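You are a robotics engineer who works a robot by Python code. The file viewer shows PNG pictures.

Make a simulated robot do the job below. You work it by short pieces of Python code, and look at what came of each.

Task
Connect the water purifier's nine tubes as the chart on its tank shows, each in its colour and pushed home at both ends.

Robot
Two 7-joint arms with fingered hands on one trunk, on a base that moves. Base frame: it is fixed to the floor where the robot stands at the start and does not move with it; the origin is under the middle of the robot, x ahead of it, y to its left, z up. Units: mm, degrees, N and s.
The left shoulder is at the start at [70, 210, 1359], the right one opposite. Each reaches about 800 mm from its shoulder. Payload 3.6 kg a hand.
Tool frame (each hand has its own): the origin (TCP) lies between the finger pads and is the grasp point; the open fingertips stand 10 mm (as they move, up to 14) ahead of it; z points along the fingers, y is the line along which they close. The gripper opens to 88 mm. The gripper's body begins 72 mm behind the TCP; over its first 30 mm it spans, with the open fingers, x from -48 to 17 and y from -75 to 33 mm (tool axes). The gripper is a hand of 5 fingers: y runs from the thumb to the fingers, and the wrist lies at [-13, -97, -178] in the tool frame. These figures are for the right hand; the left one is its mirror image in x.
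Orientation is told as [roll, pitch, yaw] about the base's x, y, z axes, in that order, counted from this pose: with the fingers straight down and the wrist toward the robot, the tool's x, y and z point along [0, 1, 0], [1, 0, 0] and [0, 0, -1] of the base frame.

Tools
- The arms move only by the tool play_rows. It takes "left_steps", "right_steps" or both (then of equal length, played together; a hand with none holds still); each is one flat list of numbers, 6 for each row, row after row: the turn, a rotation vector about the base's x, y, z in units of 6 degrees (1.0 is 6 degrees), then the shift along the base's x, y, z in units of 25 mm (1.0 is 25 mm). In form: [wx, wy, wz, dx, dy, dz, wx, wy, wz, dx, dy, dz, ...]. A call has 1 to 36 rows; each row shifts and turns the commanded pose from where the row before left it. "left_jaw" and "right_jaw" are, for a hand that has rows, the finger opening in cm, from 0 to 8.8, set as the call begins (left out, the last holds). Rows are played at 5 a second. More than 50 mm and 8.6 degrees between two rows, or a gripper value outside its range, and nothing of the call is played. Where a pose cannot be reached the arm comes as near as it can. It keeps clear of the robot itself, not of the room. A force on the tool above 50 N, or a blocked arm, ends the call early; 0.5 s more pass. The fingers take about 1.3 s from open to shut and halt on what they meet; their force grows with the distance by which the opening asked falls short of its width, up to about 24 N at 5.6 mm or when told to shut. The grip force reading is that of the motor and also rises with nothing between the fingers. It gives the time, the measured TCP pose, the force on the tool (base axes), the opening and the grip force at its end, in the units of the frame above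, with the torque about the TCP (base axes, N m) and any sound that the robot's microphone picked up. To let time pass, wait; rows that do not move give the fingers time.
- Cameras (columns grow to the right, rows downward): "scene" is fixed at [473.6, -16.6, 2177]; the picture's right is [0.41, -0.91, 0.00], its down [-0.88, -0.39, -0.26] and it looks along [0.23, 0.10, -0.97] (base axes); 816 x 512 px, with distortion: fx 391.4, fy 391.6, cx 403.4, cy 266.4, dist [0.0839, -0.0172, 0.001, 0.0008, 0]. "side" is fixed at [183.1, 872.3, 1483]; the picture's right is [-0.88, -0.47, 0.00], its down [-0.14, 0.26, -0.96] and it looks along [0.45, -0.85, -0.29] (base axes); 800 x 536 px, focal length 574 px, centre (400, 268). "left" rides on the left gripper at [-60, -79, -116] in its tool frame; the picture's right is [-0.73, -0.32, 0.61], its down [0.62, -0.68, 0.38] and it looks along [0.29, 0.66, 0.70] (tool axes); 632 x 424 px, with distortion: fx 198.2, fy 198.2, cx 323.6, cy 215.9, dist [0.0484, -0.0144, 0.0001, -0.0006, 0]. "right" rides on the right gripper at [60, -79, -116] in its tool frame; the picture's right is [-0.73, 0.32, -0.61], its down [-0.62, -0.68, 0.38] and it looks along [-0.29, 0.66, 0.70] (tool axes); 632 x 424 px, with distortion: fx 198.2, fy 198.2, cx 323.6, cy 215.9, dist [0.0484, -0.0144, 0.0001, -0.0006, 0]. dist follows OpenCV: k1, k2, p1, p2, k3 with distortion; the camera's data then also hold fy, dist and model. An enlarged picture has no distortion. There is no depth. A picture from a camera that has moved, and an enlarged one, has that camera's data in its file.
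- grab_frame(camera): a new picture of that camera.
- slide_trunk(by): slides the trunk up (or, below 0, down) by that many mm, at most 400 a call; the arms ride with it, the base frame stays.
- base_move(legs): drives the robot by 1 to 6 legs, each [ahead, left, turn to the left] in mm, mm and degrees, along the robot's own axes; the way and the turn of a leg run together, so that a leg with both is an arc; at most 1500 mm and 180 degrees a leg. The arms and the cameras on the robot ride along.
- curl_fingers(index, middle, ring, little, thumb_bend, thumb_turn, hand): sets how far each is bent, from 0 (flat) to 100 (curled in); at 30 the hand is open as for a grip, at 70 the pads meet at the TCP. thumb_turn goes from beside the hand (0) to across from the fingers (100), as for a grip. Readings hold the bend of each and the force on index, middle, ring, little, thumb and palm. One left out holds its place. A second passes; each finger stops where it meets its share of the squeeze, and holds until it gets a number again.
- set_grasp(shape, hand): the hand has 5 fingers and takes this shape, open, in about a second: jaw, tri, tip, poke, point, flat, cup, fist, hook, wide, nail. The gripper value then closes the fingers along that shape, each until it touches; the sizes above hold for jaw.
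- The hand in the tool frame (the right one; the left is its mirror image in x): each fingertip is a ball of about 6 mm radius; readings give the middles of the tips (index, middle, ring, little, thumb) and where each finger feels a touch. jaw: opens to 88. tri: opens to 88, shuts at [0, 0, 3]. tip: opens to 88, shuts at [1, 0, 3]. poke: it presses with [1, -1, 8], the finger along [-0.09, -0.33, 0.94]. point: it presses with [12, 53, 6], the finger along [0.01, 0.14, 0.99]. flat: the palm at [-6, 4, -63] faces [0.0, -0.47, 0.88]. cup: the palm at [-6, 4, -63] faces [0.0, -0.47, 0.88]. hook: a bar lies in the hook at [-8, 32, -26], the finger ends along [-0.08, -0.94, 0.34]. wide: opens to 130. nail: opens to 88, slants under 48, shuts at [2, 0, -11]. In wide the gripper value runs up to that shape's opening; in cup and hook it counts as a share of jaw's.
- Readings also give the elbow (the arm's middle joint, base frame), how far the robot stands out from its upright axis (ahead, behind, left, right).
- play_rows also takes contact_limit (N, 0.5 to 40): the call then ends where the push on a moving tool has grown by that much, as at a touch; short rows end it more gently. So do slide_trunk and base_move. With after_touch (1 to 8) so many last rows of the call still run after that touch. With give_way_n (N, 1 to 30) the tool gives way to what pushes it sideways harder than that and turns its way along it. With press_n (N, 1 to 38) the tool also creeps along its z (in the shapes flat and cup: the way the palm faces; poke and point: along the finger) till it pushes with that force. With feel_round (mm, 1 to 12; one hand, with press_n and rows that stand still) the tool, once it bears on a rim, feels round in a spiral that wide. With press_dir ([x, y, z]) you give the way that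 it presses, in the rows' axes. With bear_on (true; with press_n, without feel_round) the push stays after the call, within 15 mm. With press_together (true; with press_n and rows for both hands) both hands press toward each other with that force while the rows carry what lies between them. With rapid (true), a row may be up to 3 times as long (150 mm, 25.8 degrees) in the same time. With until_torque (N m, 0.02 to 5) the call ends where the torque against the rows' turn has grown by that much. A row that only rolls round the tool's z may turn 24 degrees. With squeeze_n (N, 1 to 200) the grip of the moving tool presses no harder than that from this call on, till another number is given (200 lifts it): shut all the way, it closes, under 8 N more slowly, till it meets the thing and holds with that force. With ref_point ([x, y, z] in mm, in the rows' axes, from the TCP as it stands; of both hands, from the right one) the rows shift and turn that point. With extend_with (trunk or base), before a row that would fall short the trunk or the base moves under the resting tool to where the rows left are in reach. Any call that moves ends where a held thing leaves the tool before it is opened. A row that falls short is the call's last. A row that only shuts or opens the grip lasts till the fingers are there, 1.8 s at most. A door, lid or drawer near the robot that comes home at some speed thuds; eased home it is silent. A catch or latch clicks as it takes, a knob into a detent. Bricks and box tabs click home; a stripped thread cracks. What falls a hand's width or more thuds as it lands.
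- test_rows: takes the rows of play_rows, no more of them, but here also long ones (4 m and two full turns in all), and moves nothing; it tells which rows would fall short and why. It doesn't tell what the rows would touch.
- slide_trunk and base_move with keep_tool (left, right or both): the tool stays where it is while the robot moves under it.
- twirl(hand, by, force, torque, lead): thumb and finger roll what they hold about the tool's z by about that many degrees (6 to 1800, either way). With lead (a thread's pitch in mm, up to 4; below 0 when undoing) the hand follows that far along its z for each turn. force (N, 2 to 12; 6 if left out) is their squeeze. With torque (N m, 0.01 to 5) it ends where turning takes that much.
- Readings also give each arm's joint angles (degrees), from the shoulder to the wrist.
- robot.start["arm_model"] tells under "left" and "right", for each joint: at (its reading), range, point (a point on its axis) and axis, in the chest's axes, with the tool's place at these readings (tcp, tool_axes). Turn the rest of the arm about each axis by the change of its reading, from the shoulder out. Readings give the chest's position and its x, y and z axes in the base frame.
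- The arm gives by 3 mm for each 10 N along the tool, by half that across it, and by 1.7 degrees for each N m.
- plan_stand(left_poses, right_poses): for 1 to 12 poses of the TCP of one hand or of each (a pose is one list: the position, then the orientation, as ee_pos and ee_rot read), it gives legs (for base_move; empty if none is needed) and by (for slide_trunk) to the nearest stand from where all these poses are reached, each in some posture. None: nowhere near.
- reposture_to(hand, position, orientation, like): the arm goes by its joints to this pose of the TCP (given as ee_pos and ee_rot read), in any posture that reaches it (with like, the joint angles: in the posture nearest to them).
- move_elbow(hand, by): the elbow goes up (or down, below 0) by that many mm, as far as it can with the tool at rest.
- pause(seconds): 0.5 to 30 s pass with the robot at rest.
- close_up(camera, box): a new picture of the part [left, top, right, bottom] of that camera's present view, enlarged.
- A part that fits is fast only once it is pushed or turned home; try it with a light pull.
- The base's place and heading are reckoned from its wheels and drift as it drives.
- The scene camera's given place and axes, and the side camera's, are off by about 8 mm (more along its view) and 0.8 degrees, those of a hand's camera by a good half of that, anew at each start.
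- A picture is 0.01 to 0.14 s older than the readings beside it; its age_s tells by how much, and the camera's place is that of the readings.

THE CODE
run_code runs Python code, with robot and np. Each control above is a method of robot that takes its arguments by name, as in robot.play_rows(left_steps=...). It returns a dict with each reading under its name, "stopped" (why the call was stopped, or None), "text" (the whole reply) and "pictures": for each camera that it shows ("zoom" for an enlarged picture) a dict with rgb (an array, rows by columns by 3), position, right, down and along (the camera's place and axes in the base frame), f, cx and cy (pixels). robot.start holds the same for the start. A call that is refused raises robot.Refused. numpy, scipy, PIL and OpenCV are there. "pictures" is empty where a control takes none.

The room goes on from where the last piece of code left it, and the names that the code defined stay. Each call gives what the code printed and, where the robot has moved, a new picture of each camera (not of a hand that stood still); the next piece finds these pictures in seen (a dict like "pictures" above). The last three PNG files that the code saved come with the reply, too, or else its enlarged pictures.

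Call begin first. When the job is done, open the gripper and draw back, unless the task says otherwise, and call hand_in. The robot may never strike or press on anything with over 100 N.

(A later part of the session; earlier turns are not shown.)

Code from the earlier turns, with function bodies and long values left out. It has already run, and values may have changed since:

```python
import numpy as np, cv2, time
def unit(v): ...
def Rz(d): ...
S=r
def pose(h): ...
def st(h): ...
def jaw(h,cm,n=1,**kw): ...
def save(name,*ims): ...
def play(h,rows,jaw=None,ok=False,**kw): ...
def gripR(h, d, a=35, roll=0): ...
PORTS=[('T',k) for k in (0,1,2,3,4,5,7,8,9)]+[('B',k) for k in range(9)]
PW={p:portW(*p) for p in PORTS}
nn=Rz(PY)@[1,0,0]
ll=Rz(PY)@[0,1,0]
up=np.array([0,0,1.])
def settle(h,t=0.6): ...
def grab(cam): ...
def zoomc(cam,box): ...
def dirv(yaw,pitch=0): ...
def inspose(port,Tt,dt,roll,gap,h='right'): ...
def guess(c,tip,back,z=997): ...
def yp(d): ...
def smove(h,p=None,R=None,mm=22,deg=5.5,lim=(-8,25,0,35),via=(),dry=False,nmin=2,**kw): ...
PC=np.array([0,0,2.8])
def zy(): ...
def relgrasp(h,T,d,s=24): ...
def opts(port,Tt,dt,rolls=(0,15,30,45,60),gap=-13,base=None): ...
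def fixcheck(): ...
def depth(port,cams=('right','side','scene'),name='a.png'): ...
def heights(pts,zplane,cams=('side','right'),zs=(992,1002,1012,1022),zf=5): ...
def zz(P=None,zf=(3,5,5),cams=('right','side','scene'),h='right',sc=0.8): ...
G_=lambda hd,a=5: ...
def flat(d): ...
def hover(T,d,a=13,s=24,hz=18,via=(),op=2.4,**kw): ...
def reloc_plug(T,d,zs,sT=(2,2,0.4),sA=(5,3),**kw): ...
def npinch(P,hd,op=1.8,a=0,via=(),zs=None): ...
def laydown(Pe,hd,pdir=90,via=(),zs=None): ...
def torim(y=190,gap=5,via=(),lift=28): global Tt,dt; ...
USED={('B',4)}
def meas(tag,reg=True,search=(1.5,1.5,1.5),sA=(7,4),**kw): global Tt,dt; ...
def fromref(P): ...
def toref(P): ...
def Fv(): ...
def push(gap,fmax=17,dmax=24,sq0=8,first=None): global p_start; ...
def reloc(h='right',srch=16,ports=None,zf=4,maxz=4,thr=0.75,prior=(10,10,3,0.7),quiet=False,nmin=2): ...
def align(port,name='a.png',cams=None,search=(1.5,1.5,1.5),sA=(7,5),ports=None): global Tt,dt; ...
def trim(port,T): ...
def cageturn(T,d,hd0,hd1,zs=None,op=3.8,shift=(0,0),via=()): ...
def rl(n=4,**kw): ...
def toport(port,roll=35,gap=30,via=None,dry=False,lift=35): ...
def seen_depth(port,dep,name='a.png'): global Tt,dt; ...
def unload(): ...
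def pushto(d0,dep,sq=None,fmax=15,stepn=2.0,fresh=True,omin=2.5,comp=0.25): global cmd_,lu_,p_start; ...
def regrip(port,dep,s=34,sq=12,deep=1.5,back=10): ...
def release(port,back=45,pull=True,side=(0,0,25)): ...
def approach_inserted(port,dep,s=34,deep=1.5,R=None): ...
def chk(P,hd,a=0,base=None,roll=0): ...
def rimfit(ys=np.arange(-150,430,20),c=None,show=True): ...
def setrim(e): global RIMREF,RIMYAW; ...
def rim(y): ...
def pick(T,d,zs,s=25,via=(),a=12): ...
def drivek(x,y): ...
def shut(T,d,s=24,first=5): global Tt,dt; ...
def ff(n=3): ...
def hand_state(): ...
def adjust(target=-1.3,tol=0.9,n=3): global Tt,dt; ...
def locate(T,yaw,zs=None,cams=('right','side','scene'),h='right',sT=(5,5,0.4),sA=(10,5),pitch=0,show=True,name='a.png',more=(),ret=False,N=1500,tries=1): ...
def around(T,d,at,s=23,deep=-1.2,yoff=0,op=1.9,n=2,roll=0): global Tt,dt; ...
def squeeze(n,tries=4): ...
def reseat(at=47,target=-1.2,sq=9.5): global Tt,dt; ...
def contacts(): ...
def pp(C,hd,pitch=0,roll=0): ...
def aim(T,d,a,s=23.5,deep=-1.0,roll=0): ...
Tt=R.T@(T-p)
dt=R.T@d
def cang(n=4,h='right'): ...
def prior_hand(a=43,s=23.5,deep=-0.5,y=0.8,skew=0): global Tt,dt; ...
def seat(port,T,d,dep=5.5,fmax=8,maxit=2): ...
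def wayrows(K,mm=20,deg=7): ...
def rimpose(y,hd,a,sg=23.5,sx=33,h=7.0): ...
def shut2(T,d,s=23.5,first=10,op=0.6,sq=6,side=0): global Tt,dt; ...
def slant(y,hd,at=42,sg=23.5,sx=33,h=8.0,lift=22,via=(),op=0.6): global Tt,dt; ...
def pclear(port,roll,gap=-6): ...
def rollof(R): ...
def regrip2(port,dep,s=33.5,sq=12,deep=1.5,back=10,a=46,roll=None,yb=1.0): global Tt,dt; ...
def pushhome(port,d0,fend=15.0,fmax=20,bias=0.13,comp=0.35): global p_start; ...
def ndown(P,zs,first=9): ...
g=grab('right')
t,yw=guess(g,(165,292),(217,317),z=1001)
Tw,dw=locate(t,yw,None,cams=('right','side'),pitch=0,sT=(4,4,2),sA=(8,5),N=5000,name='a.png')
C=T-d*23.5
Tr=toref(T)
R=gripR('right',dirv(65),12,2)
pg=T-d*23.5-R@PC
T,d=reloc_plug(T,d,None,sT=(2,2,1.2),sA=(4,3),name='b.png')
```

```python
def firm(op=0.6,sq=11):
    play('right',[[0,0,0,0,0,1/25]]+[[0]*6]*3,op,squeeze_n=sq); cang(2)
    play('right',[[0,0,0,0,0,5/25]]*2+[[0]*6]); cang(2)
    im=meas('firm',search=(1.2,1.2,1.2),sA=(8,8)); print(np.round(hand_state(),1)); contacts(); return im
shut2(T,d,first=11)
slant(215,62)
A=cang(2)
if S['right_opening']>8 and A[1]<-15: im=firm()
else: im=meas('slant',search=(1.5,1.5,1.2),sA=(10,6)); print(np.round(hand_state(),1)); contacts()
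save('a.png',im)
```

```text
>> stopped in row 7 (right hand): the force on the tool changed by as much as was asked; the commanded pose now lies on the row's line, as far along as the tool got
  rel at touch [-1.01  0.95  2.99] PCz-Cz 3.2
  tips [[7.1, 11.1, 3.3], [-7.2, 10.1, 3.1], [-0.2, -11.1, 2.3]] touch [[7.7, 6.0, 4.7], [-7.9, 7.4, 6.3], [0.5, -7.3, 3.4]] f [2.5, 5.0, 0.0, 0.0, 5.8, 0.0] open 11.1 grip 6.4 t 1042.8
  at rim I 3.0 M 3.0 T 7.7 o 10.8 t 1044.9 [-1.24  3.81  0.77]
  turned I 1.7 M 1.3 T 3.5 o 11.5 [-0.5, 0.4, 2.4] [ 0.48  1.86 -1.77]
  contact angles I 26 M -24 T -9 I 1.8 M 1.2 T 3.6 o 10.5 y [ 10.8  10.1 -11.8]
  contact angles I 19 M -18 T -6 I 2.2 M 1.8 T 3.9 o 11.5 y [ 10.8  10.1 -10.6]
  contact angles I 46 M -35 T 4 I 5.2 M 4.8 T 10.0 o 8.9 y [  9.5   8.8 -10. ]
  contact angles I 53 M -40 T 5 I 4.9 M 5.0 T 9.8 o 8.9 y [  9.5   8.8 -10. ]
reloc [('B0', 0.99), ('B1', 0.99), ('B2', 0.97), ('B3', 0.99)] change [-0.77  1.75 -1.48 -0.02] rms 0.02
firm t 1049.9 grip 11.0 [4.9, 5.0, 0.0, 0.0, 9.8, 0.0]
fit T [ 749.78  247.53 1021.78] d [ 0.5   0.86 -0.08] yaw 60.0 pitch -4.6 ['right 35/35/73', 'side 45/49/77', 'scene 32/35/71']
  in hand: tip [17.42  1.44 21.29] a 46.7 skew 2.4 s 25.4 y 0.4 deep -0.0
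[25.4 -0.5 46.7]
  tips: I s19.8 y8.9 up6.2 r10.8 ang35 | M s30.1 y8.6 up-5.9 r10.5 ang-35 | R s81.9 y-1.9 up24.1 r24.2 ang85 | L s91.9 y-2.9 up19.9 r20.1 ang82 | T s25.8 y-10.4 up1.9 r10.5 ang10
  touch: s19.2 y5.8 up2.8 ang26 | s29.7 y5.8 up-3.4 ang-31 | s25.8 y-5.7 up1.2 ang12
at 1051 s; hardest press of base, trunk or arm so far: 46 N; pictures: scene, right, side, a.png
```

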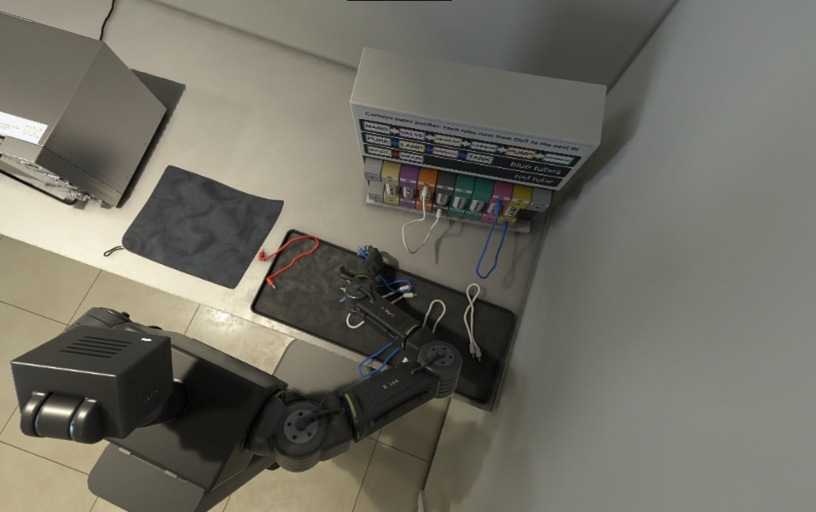

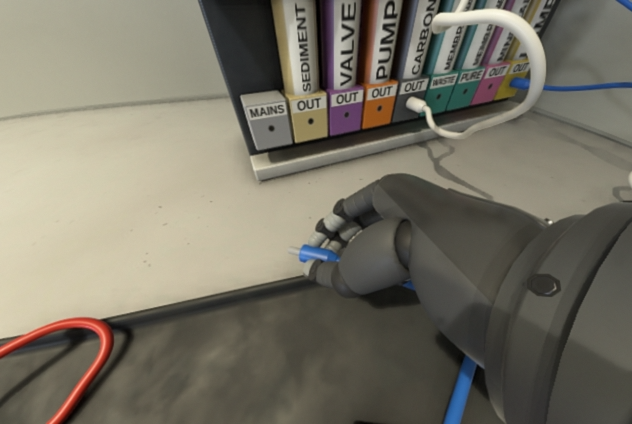

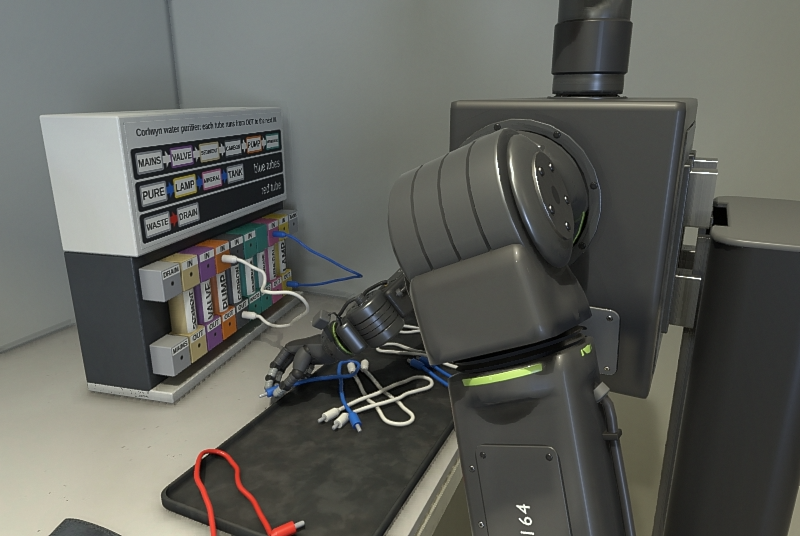

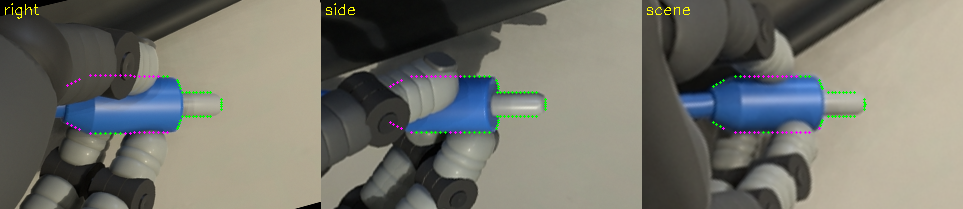

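```python
p,R=pose('right')
smove('right',*pp([690,90,1230],45,5,10),via=[(p+[-5,-5,40],R)],mm=20); cang(2); st('right')
p,R=pose('right'); save('a.png',*zz([670,130,1100],zf=(1,2.2,3)))
```

```text
contact angles I 54 M -34 T 12 I 5.2 M 5.4 T 9.1 o 8.8 y [  9.5   8.8 -10. ]
right t 1060.0 p [687.8, 86.3, 1232.5] rot [52.3, 9.8, -41.9] F [-0.4, 0.2, 0.2] M [0.02, -0.03, 0.01] open 8.8 grip 10.6 
   q [78.8, 83.1, -91.7, 142.4, 28.5, -54.2, 144.0] elbow [354.6, -206.5, 1385.9]
at 1061 s; hardest press of base, trunk or arm so far: 46 N; pictures: scene, right, side, a.png
```

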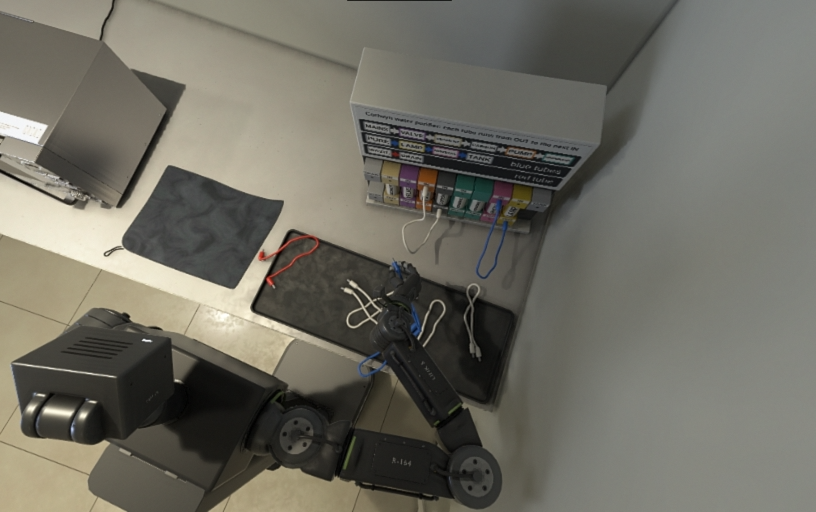

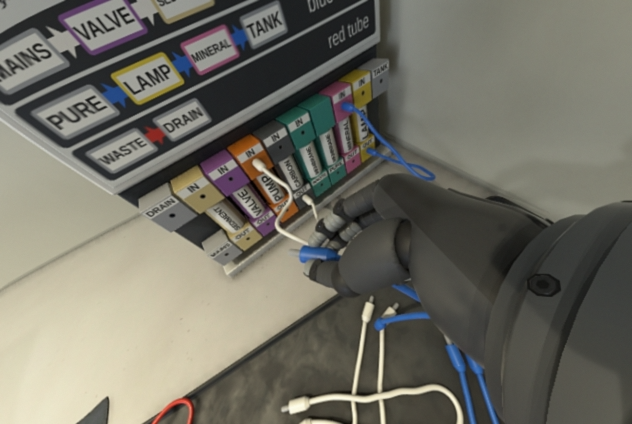

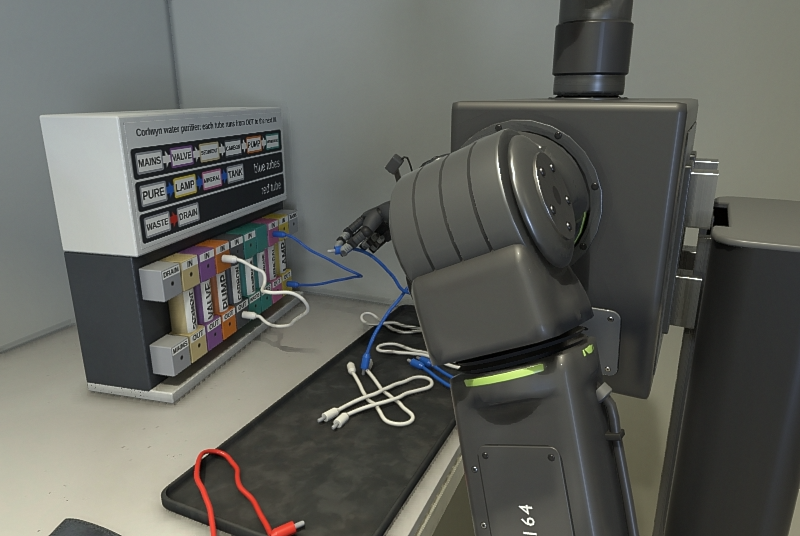

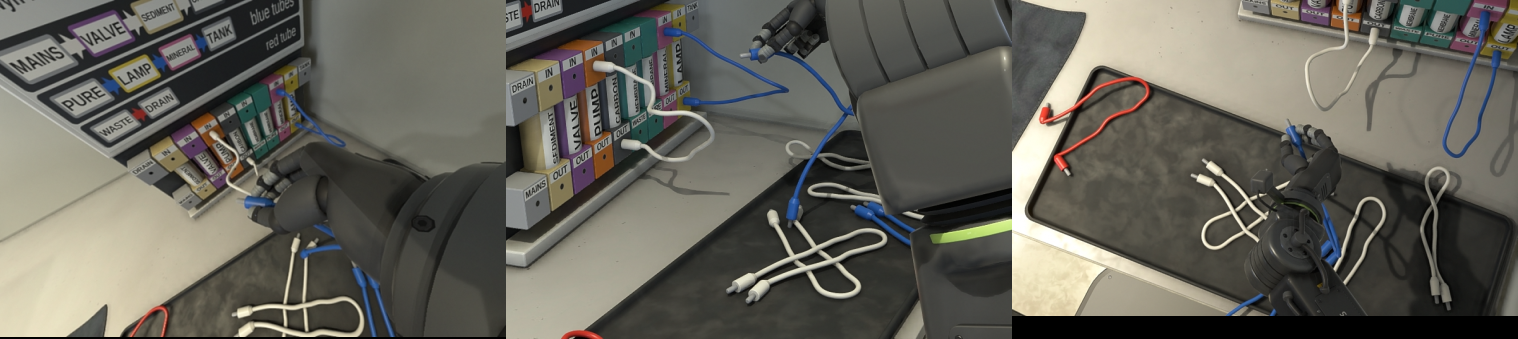

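```python
smove('right',*pp([765,10,1225],32,3,10),mm=20); settle('right',1.0); cang(2); st('right')
save('a.png',*zz([690,-20,1130],zf=(1,3.5,4),sc=1))
```

```text
off target by 3.4 mm 0.3 deg [2.11 1.43 2.22]
  contact angles I 42 M -36 T 1 I 5.3 M 5.7 T 9.1 o 8.8 y [  9.5   8.8 -10. ]
right t 1068.4 p [764.2, 9.5, 1229.0] rot [50.0, 10.0, -55.1] F [0.3, 0.0, -0.4] M [-0.01, -0.03, 0.0] open 8.8 grip 10.7 
   q [80.4, 78.9, -90.3, 125.8, 34.3, -55.7, 141.8] elbow [380.2, -200.1, 1385.0]
at 1069 s; hardest press of base, trunk or arm so far: 46 N; pictures: scene, right, side, a.png
```

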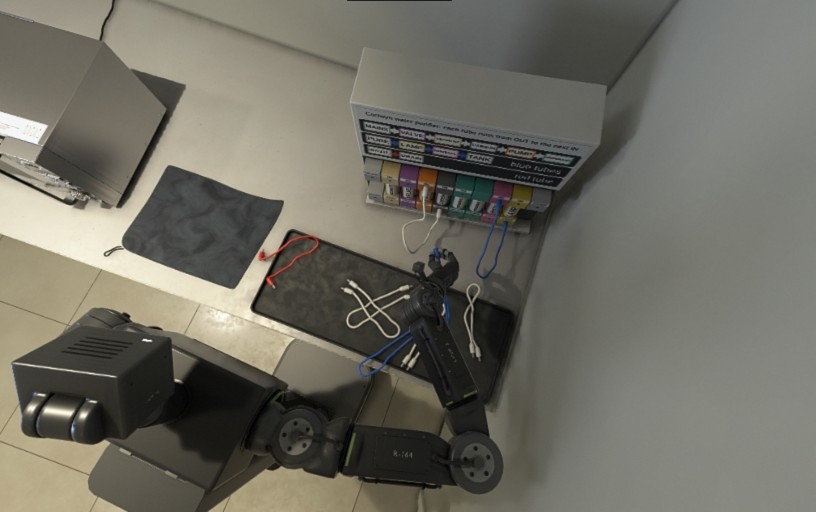

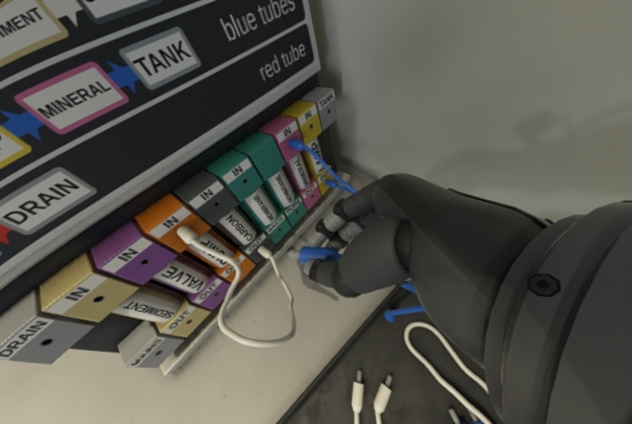

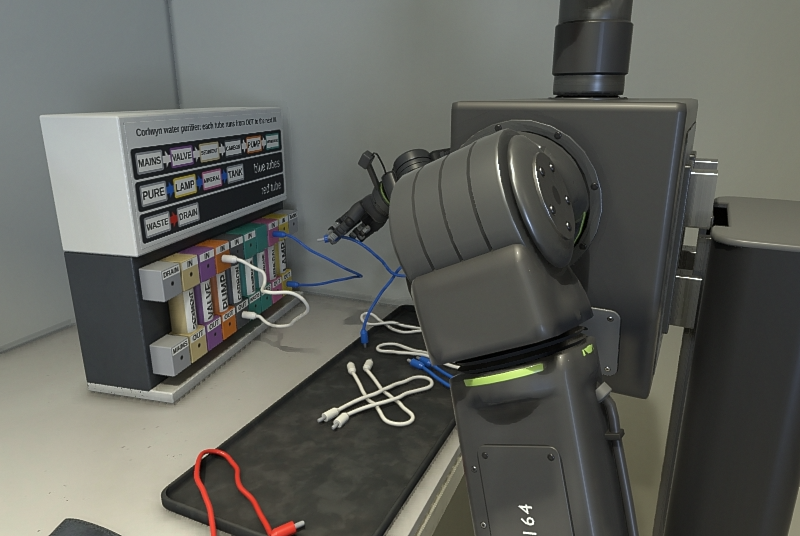

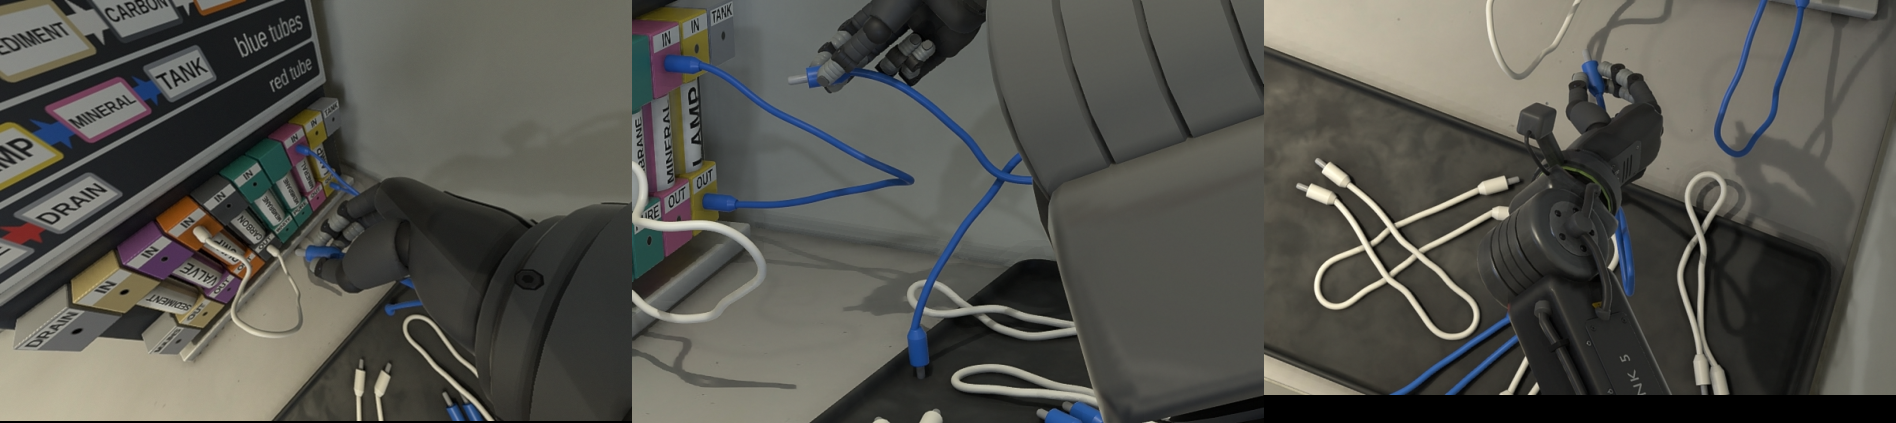

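```python
a=zoomc('side',[350,235,450,305]); b=zoomc('scene',[415,275,485,335]); c=zoomc('right',[360,260,480,340]); save('a.png',a,b); save('b.png',c)
```

```text
at 1073 s; hardest press of base, trunk or arm so far: 46 N; pictures: a.png, b.png
```

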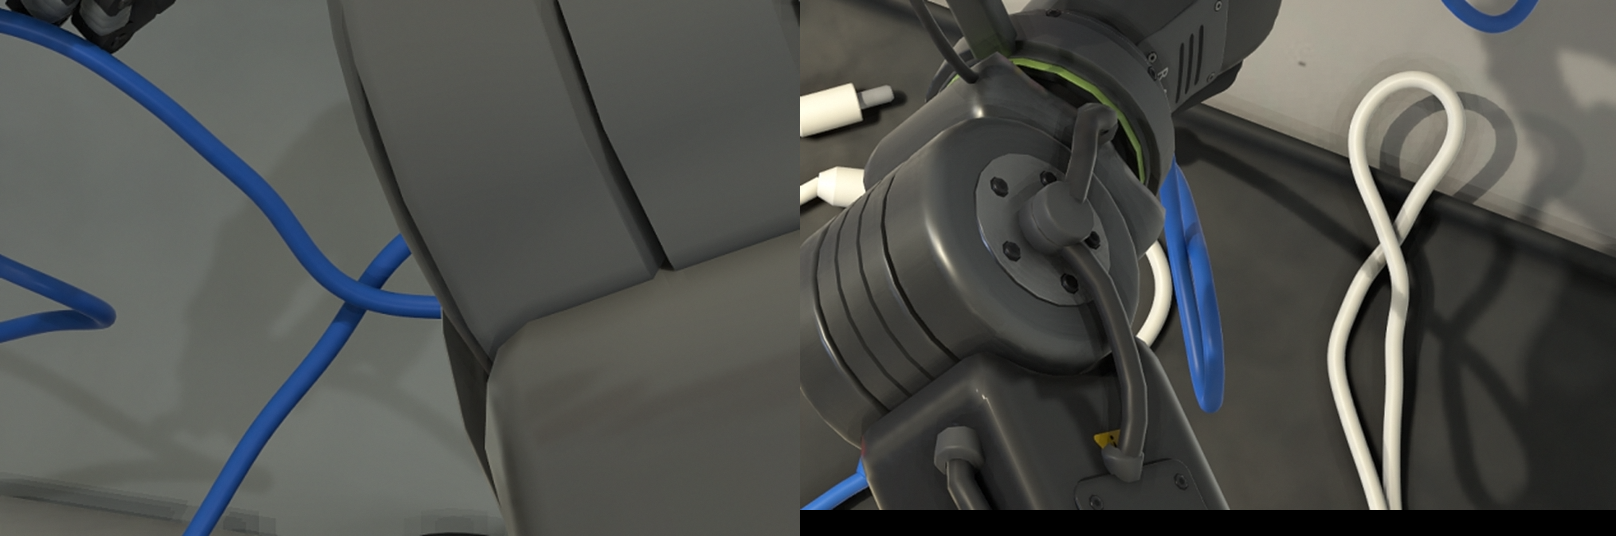

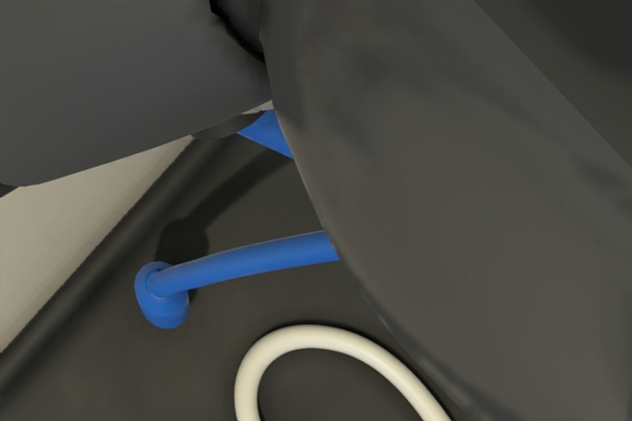

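```python
smove('right',*pp([740,110,1215],62,0,45),mm=20,dry=True)
smove('right',*pp([740,110,1215],62,0,45),mm=20); settle('right',1.0); cang(2); st('right')
save('a.png',*zz([690,30,1130],zf=(1,3.5,4),sc=1))
```

```text
rows 11 clear [198.79 271.82 165.11  45.96] margin 19 [ 83.07  67.11 -88.48 104.92 103.34 -52.29  88.84] [ 437.49 -178.92 1382.6 ] every row is in reach
  off target by 3.6 mm 0.2 deg [-2.59  0.92 -2.38]
  contact angles I 49 M -15 T -7 I 5.7 M 7.2 T 10.1 o 9.0 y [ 9.5  9.9 -8.8]
right t 1077.0 p [737.8, 105.7, 1215.1] rot [49.0, 45.0, -24.8] F [0.0, 0.7, -0.2] M [0.02, 0.0, 0.0] open 9.0 grip 11.1 
   q [85.0, 67.8, -91.2, 105.6, 104.0, -51.2, 88.4] elbow [434.8, -181.8, 1387.0]
at 1078 s; hardest press of base, trunk or arm so far: 46 N; pictures: scene, right, side, a.png
```

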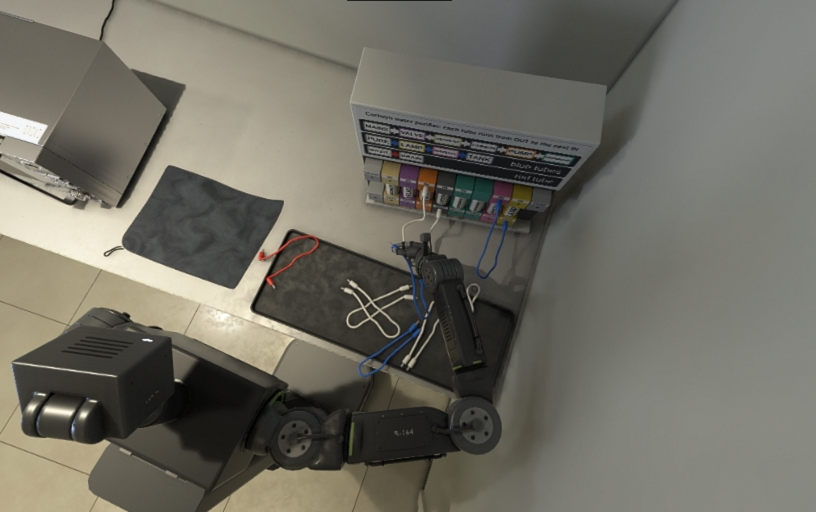

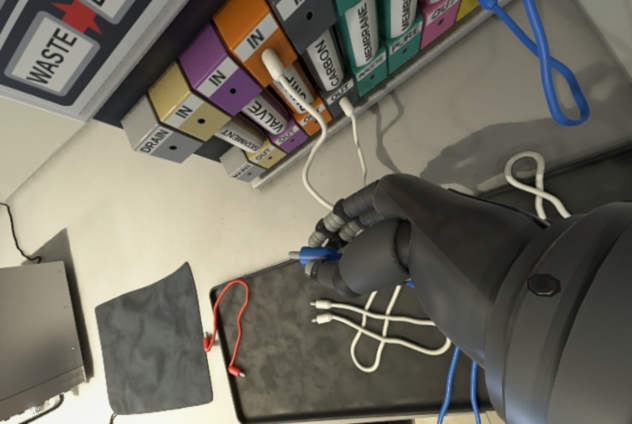

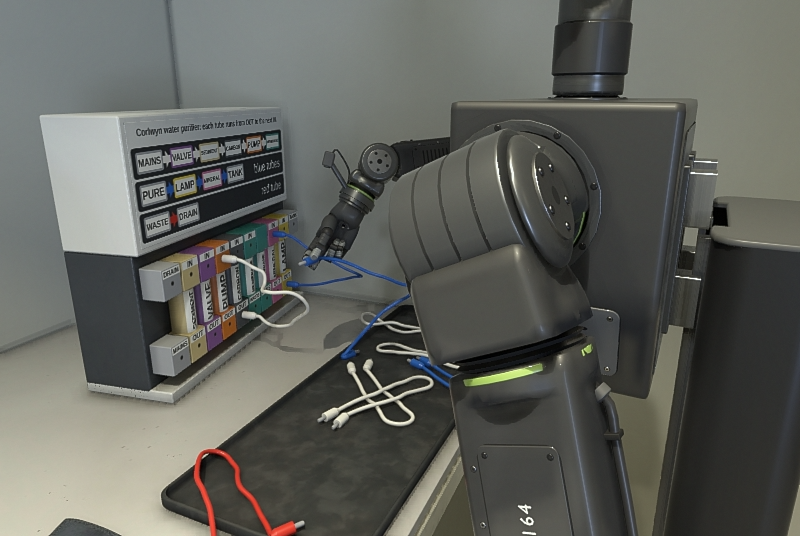

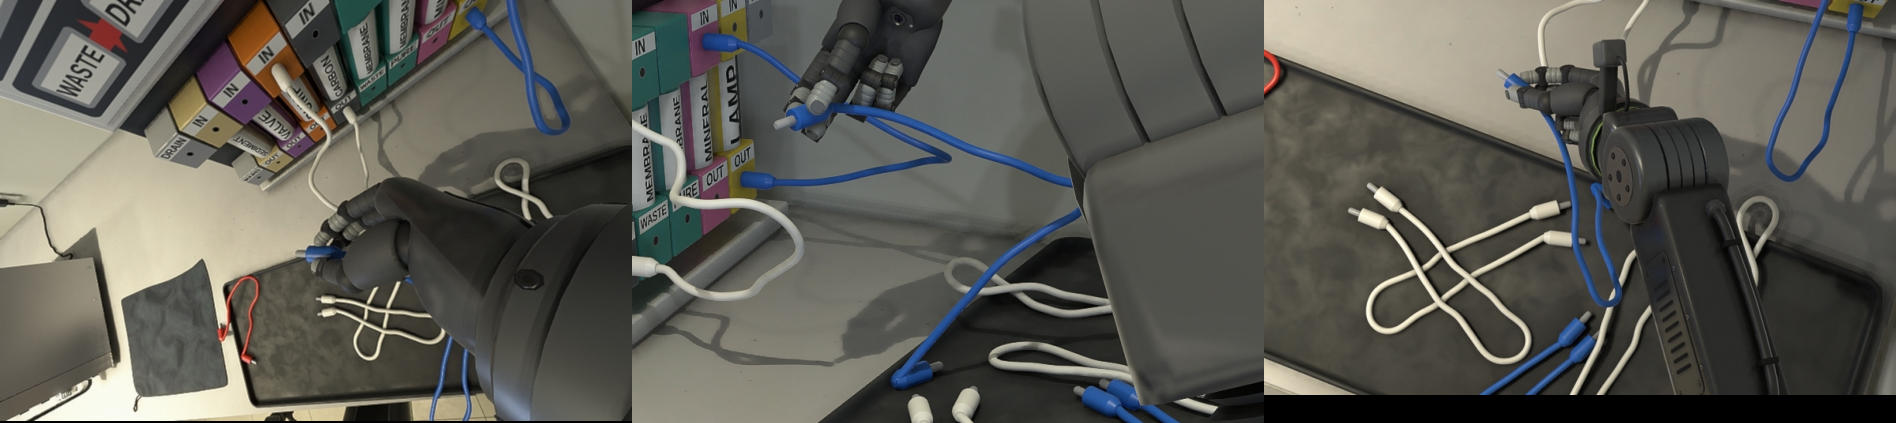

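```python
port=('B',7)
via=[pp([745,30,1170],45,0,35),pp([775,-25,1110],30,0,22)]
smove('right',*pp([835,-45,1070],20,0,10),via=via,mm=18); settle('right',0.6); cang(2); st('right')
save('a.png',*zz([780,-50,1060],zf=(1,3,3.5),sc=1))
```

```text
contact angles I 46 M -30 T 1 I 5.5 M 6.9 T 10.0 o 9.0 y [ 9.5  9.9 -8.8]
right t 1084.2 p [831.2, -45.1, 1070.6] rot [47.1, 9.9, -67.6] F [-0.7, 0.8, 0.1] M [0.04, -0.02, -0.01] open 9.0 grip 11.3 
   q [66.5, 61.8, -96.2, 95.5, 16.7, -47.8, 159.8] elbow [449.3, -159.4, 1327.3]
at 1084 s; hardest press of base, trunk or arm so far: 46 N; pictures: scene, right, side, a.png
```

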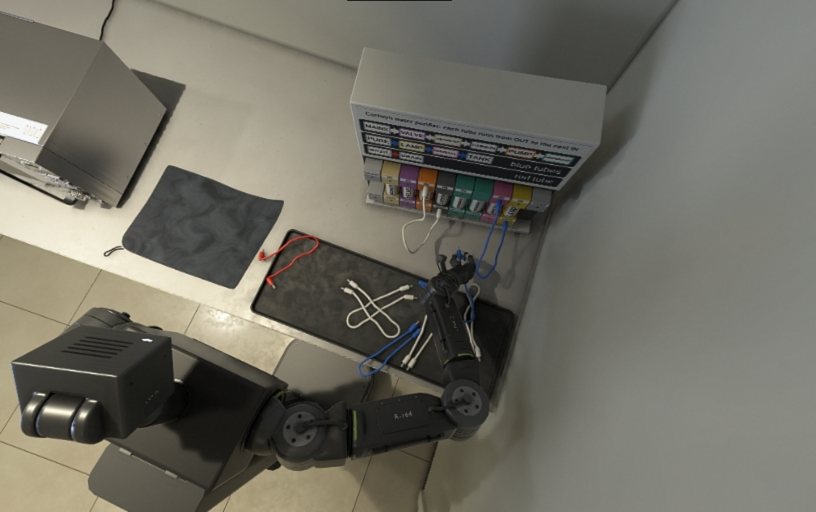

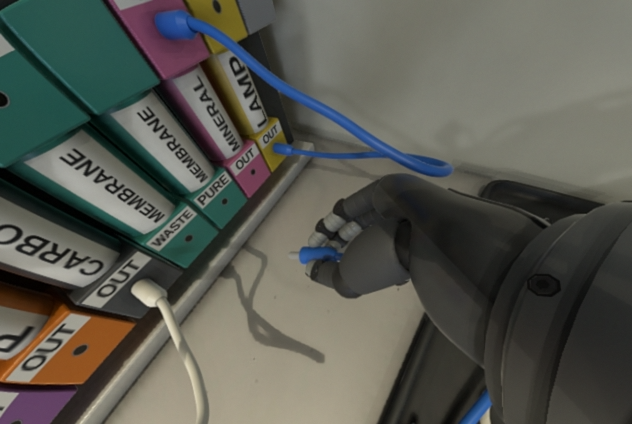

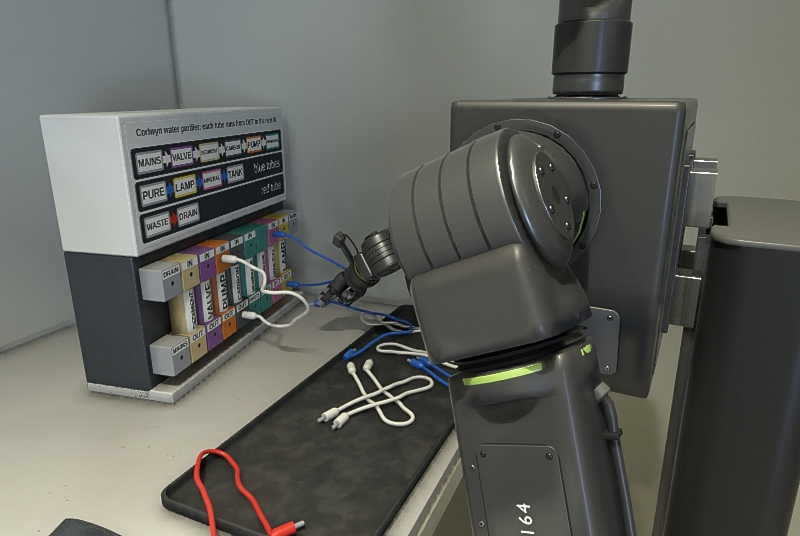

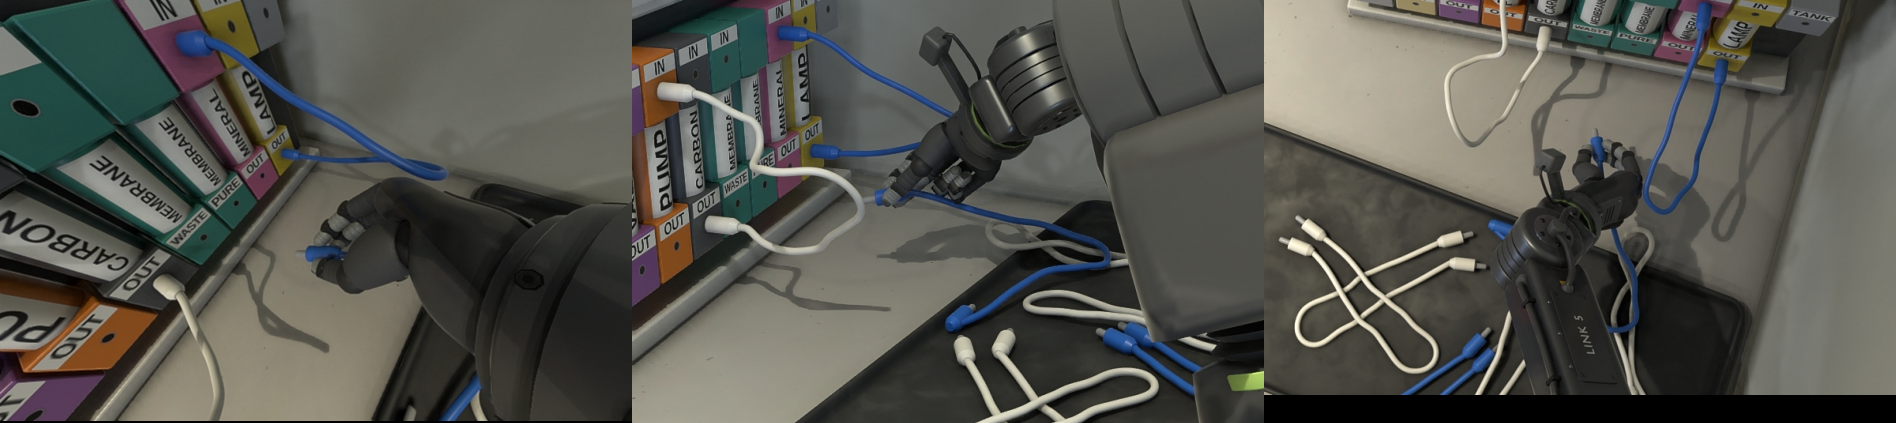

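```python
via=[pp(PW[port]-nn*75+ll*22,15,0,7)]
toport(port,roll=6,gap=18,via=via,dry=True)
toport(port,roll=6,gap=18,via=via); cang(2)
T,d=align(port,sA=(8,8),search=(1.2,1.2,1.2)); print(np.round(hand_state(),1),pclear(port,6)); contacts()
save('b.png',*zz([900,-80,1100],zf=(1,4,4.5),sc=1))
```

```text
rows 8 clear [ 57.05 106.16  30.78  82.95] margin 13 [ 68.89  43.17 -96.15  59.03  25.26 -39.71 151.89] [ 518.85  -96.44 1309.07] every row is in reach
right t 1086.7 p [935.0, -96.6, 1058.4] rot [46.8, 6.0, -74.9] F [-0.2, 0.5, -0.6] M [0.02, 0.02, -0.03] open 9.0 grip 11.0 
   q [68.2, 43.7, -95.0, 59.4, 24.8, -39.5, 151.3] elbow [518.5, -95.4, 1307.8]
  contact angles I 48 M -25 T 8 I 5.8 M 7.4 T 10.1 o 9.0 y [ 9.5  9.9 -8.8]
reloc [('B7', 0.98), ('B6', 0.94), ('B5', 0.94)] change [ 1.43 -0.34  1.47 -0.02] rms 0.06
fit T [ 962.57  -87.69 1052.09] d [ 0.91  0.34 -0.21] yaw 20.7 pitch -12.4 ['right 40/41/71', 'side 30/36/73', 'scene 19/30/69']
  in hand: tip [15.1  -0.57 25.44] a 59.7 skew -4.1 s 27.1 y 1.4 deep 1.6
  tip vs hole: gap 17.2 left 1.94 up -8.09 | nose left 8.2 up -12.4 deg
[27.1  1.4 59.7] [ 47.95  81.89  11.09 134.36]
  tips: I s24.1 y8.4 up5.6 r10.0 ang34 | M s31.2 y8.2 up-7.8 r11.3 ang-43 | R s87.0 y-9.6 up9.1 r13.3 ang43 | L s95.7 y-11.7 up2.8 r12.0 ang13 | T s27.8 y-10.3 up-1.3 r10.4 ang-7
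  touch: s23.5 y6.5 up2.6 ang22 | s31.6 y5.2 up-6.4 ang-51 | s27.6 y-6.9 up-1.6 ang-13
at 1091 s; hardest press of base, trunk or arm so far: 46 N; pictures: scene, right, side, a.png, b.png
```

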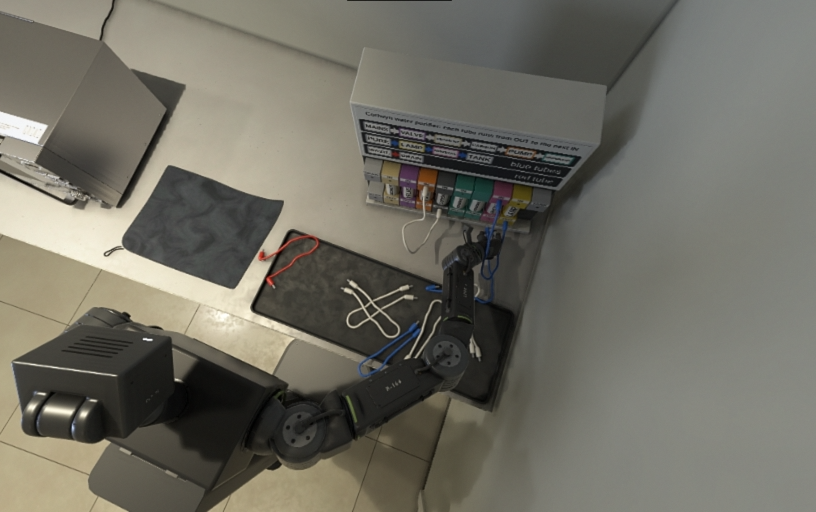

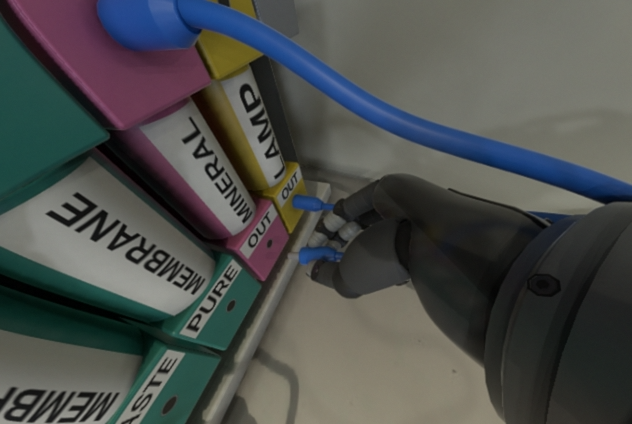

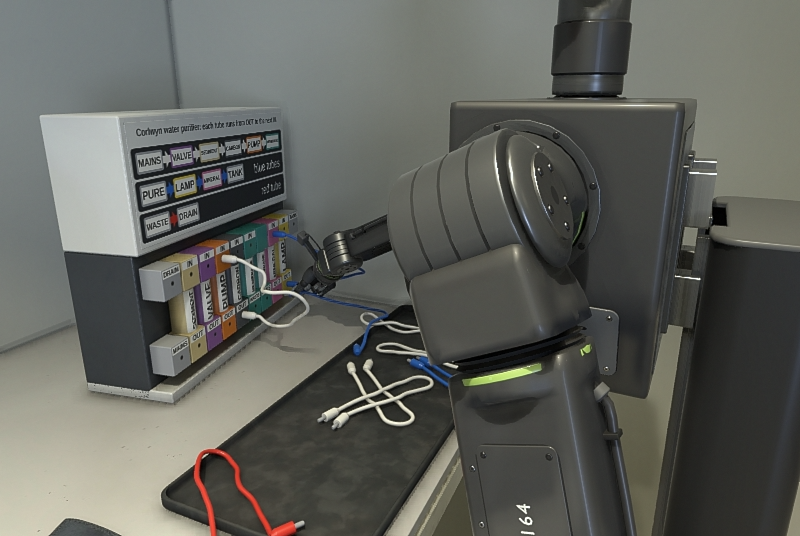

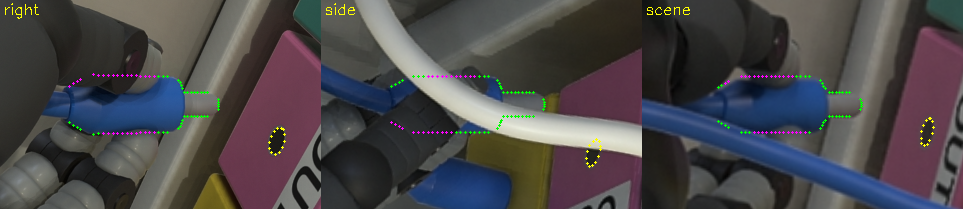

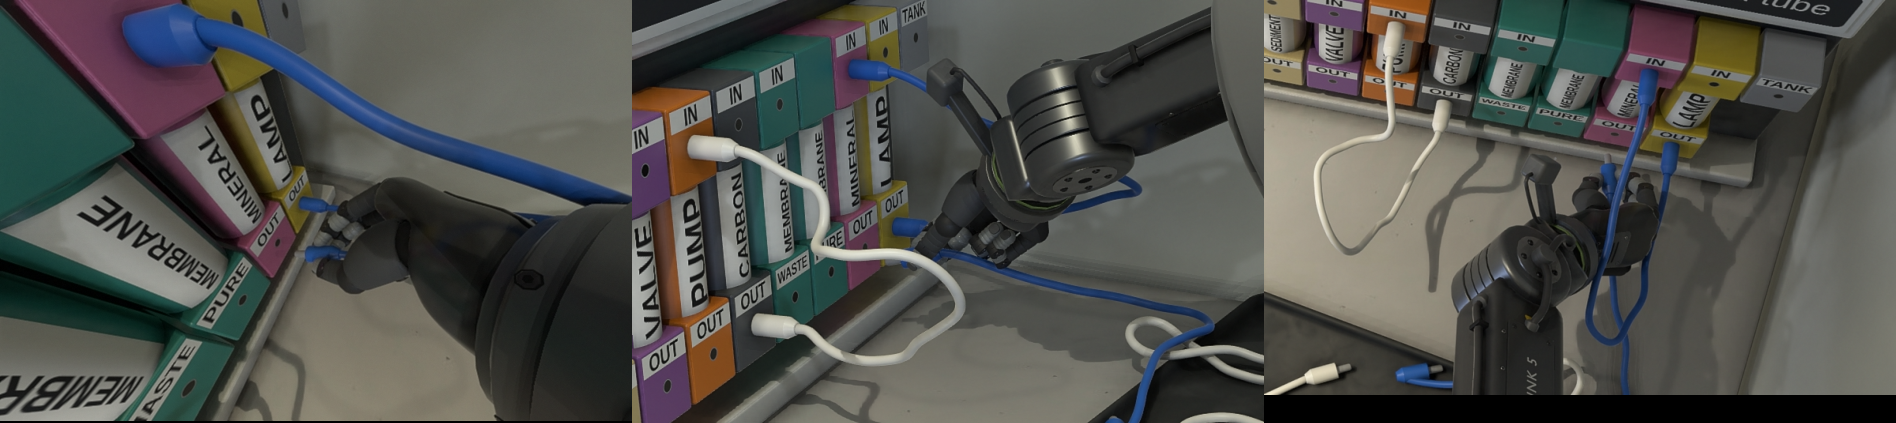

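```python
p1,R1=inspose(port,Tt,dt,8,12); smove('right',p1,R1,mm=12,deg=4); st('right')
T,d=align(port,sA=(5,5),search=(1.2,1.2,1.2)); print(np.round(hand_state(),1)); cang(2)
T,d,res=seat(port,T,d,dep=6.3,maxit=1)
```

```text
off target by 3.2 mm 0.4 deg [-1.85  2.03  1.73]
right t 1093.4 p [937.0, -91.2, 1061.9] rot [59.0, 8.3, -81.8] F [-0.1, 0.3, -0.6] M [0.03, 0.02, 0.01] open 9.0 grip 11.0 
   q [57.2, 42.3, -79.5, 60.9, 4.5, -44.2, 169.4] elbow [505.8, -88.9, 1273.0]
reloc [('B7', 0.98), ('B6', 0.95)] change [-1.77 -0.19 -1.05 -0.02] rms 0.06
fit T [ 965.47  -87.67 1060.23] d [0.97 0.24 0.02] yaw 14.0 pitch 0.9 ['right 35/36/71', 'side 25/32/71', 'scene 37/39/73']
  in hand: tip [13.43  0.8  25.39] a 59.0 skew -5.9 s 26.1 y 3.5 deep -0.1
  tip vs hole: gap 12.5 left 1.14 up 1.11 | nose left 1.7 up 0.9 deg
[26.1 -0.3 59. ]
  contact angles I 38 M -21 T 6 I 5.5 M 7.0 T 9.9 o 9.0 y [ 9.5  9.9 -9.3]
reloc [('B7', 0.93), ('B6', 0.93)] change [ 0.81 -1.46  0.57  0.  ] rms 0.01
fit T [ 976.44  -88.93 1058.9 ] d [0.98 0.21 0.  ] yaw 12.0 pitch 0.2 ['right 39/40/71', 'side 11/30/71', 'scene 37/40/71']
  in hand: tip [14.76  0.58 25.75] a 59.0 skew -5.8 s 27.1 y 3.3 deep 0.8
  tip vs hole: gap 2.6 left -0.82 up -0.79 | nose left -0.3 up 0.2 deg
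[27.1  0.6 59. ] I 5.7 M 6.9 T 10.1 o 9.0
c1.5 e1.5 a-0.6 Fn -0.4 Fy 0.0 Fx 0.1 o9.0
c3.5 e2.5 a1.8 Fn -2.1 Fy 0.8 Fx 0.4 o9.0
c5.5 e3.8 a2.2 Fn -3.1 Fy 0.4 Fx 1.1 o9.3
c7.5 e5.4 a4.3 Fn -3.8 Fy 1.1 Fx 1.0 o9.3
c9.5 e7.0 a5.9 Fn -4.4 Fy 0.3 Fx 1.0 o9.3
depth [5.2, 7.6, 0.0, 0.1, 10.2, 0.0]
  depth 7.0 nose left 0.2 up -0.8 | s 26.5 a 60.1
at 1106 s; hardest press of base, trunk or arm so far: 46 N; pictures: scene, right, side, a.png, b.png
```

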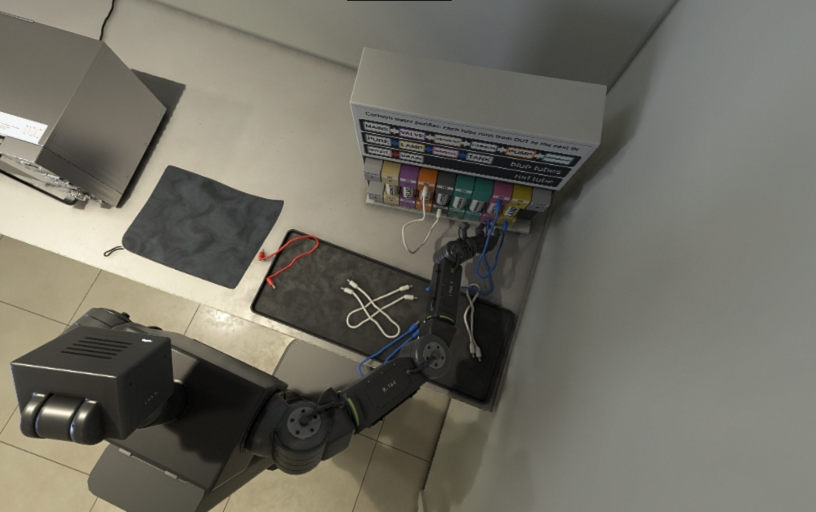

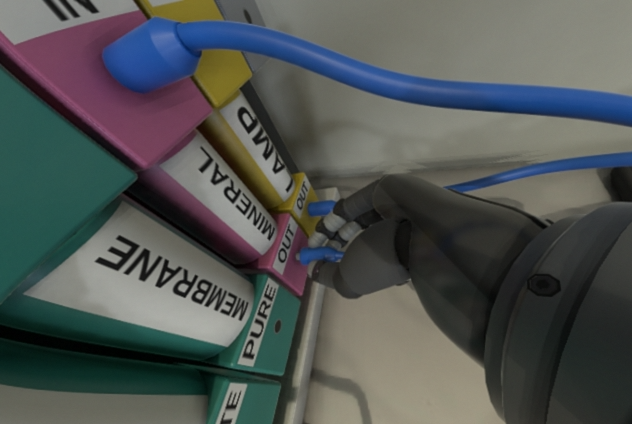

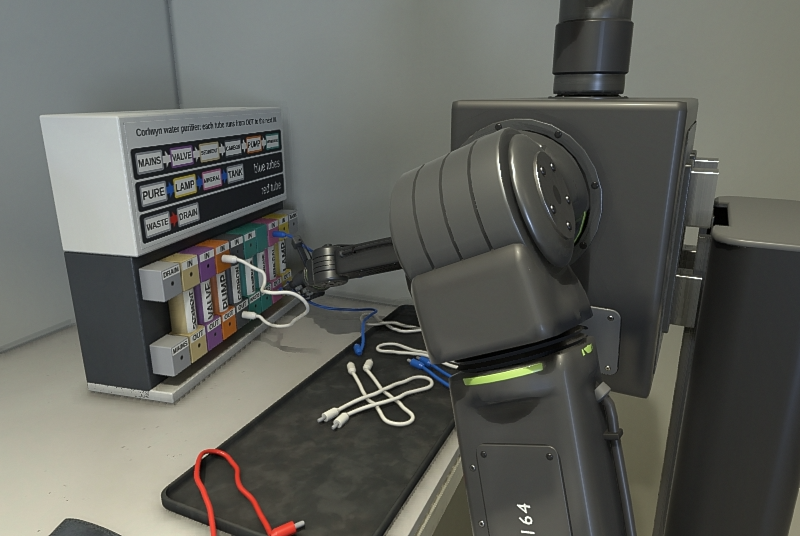

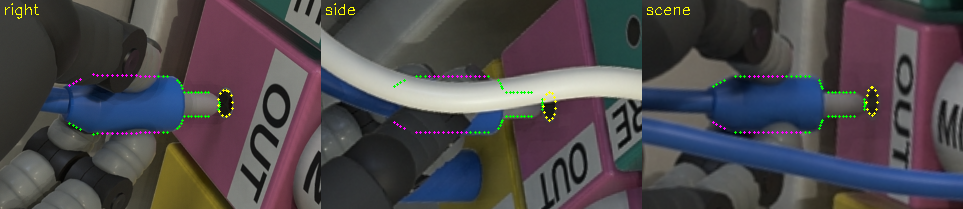

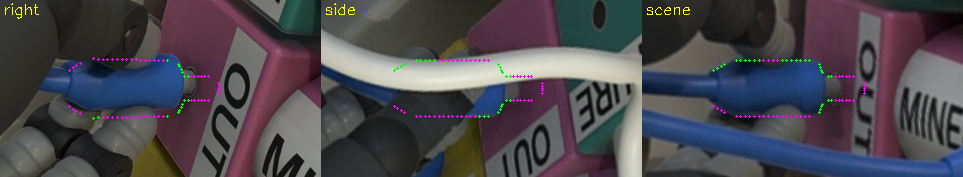

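```python
def release2(port,off=(-30,45,28),upv=20,op=2.4):
    unload(); jaw('right',op,3); p,R=pose('right'); uo=unit(R[:,2]-nn*(R[:,2]@nn))
    smove('right',p+nn*off[0]+ll*off[1]+up*off[2],R,via=[(p-nn*8-uo*upv,R)],lim=(-8,20,-12,30),mm=14,ok=True); USED.add(port)
    rl(); return depth(port,name=None)
dep=regrip2(port,7.0,a=50); print(dep)
res=pushhome(port,dep)
if res=='home': save('a.png',release2(port))
```

```text
depth 6.8 nose left -0.1 up 5.0 | s 38.3 a 45.1
  shift [-0.28  1.75  6.98]
  tips [[8.3, 10.1, 3.8], [-8.0, 6.9, 2.9], [0.1, -9.8, 2.7]] touch [[7.8, 6.7, 5.1], [-4.8, 4.6, 1.7], [1.4, -6.7, 2.0]] f [9.5, 3.3, 0.0, 0.0, 10.6, 0.0] open 5.3 grip 12.7 t 1113.1
[-0.66 -1.29  0.61]
6.78039147045074
  >> heard: snap
c9.8 e7.4 Fn -4.3 Fy 2.1 Fx -0.9 o5.5
c12.8 e8.1 Fn -7.9 Fy 1.8 Fx -0.8 o5.6
c15.8 e9.1 Fn -11.2 Fy 1.5 Fx -1.2 o6.5
c17.8 e9.6 Fn -13.6 Fy 0.8 Fx -0.7 o6.8
c19.8 e11.2 Fn -14.2 Fy 1.1 Fx -0.9 o6.9 SNAP
c21.8 e15.2 Fn -11.1 Fy 2.7 Fx -1.5 o6.9
c23.8 e14.4 Fn -15.5 Fy 1.5 Fx -0.3 o6.9
home [9.4, 9.8, 0.0, 0.0, 12.7, 0.1]
reloc [('T5', 0.88), ('B5', 0.93), ('B6', 0.94), ('T8', 0.91)] change [ 0.5  -0.58  1.15  0.02] rms 0.15
fit T [ 991.46  -85.03 1059.9 ] d [0.98 0.21 0.02] yaw 12.4 pitch 1.3 ['right 33/33/71', 'side 18/21/71', 'scene 35/42/71']
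('B', 7) depth 13.40
at 1124 s; hardest press of base, trunk or arm so far: 46 N; pictures: scene, right, side, b.png, a.png
```

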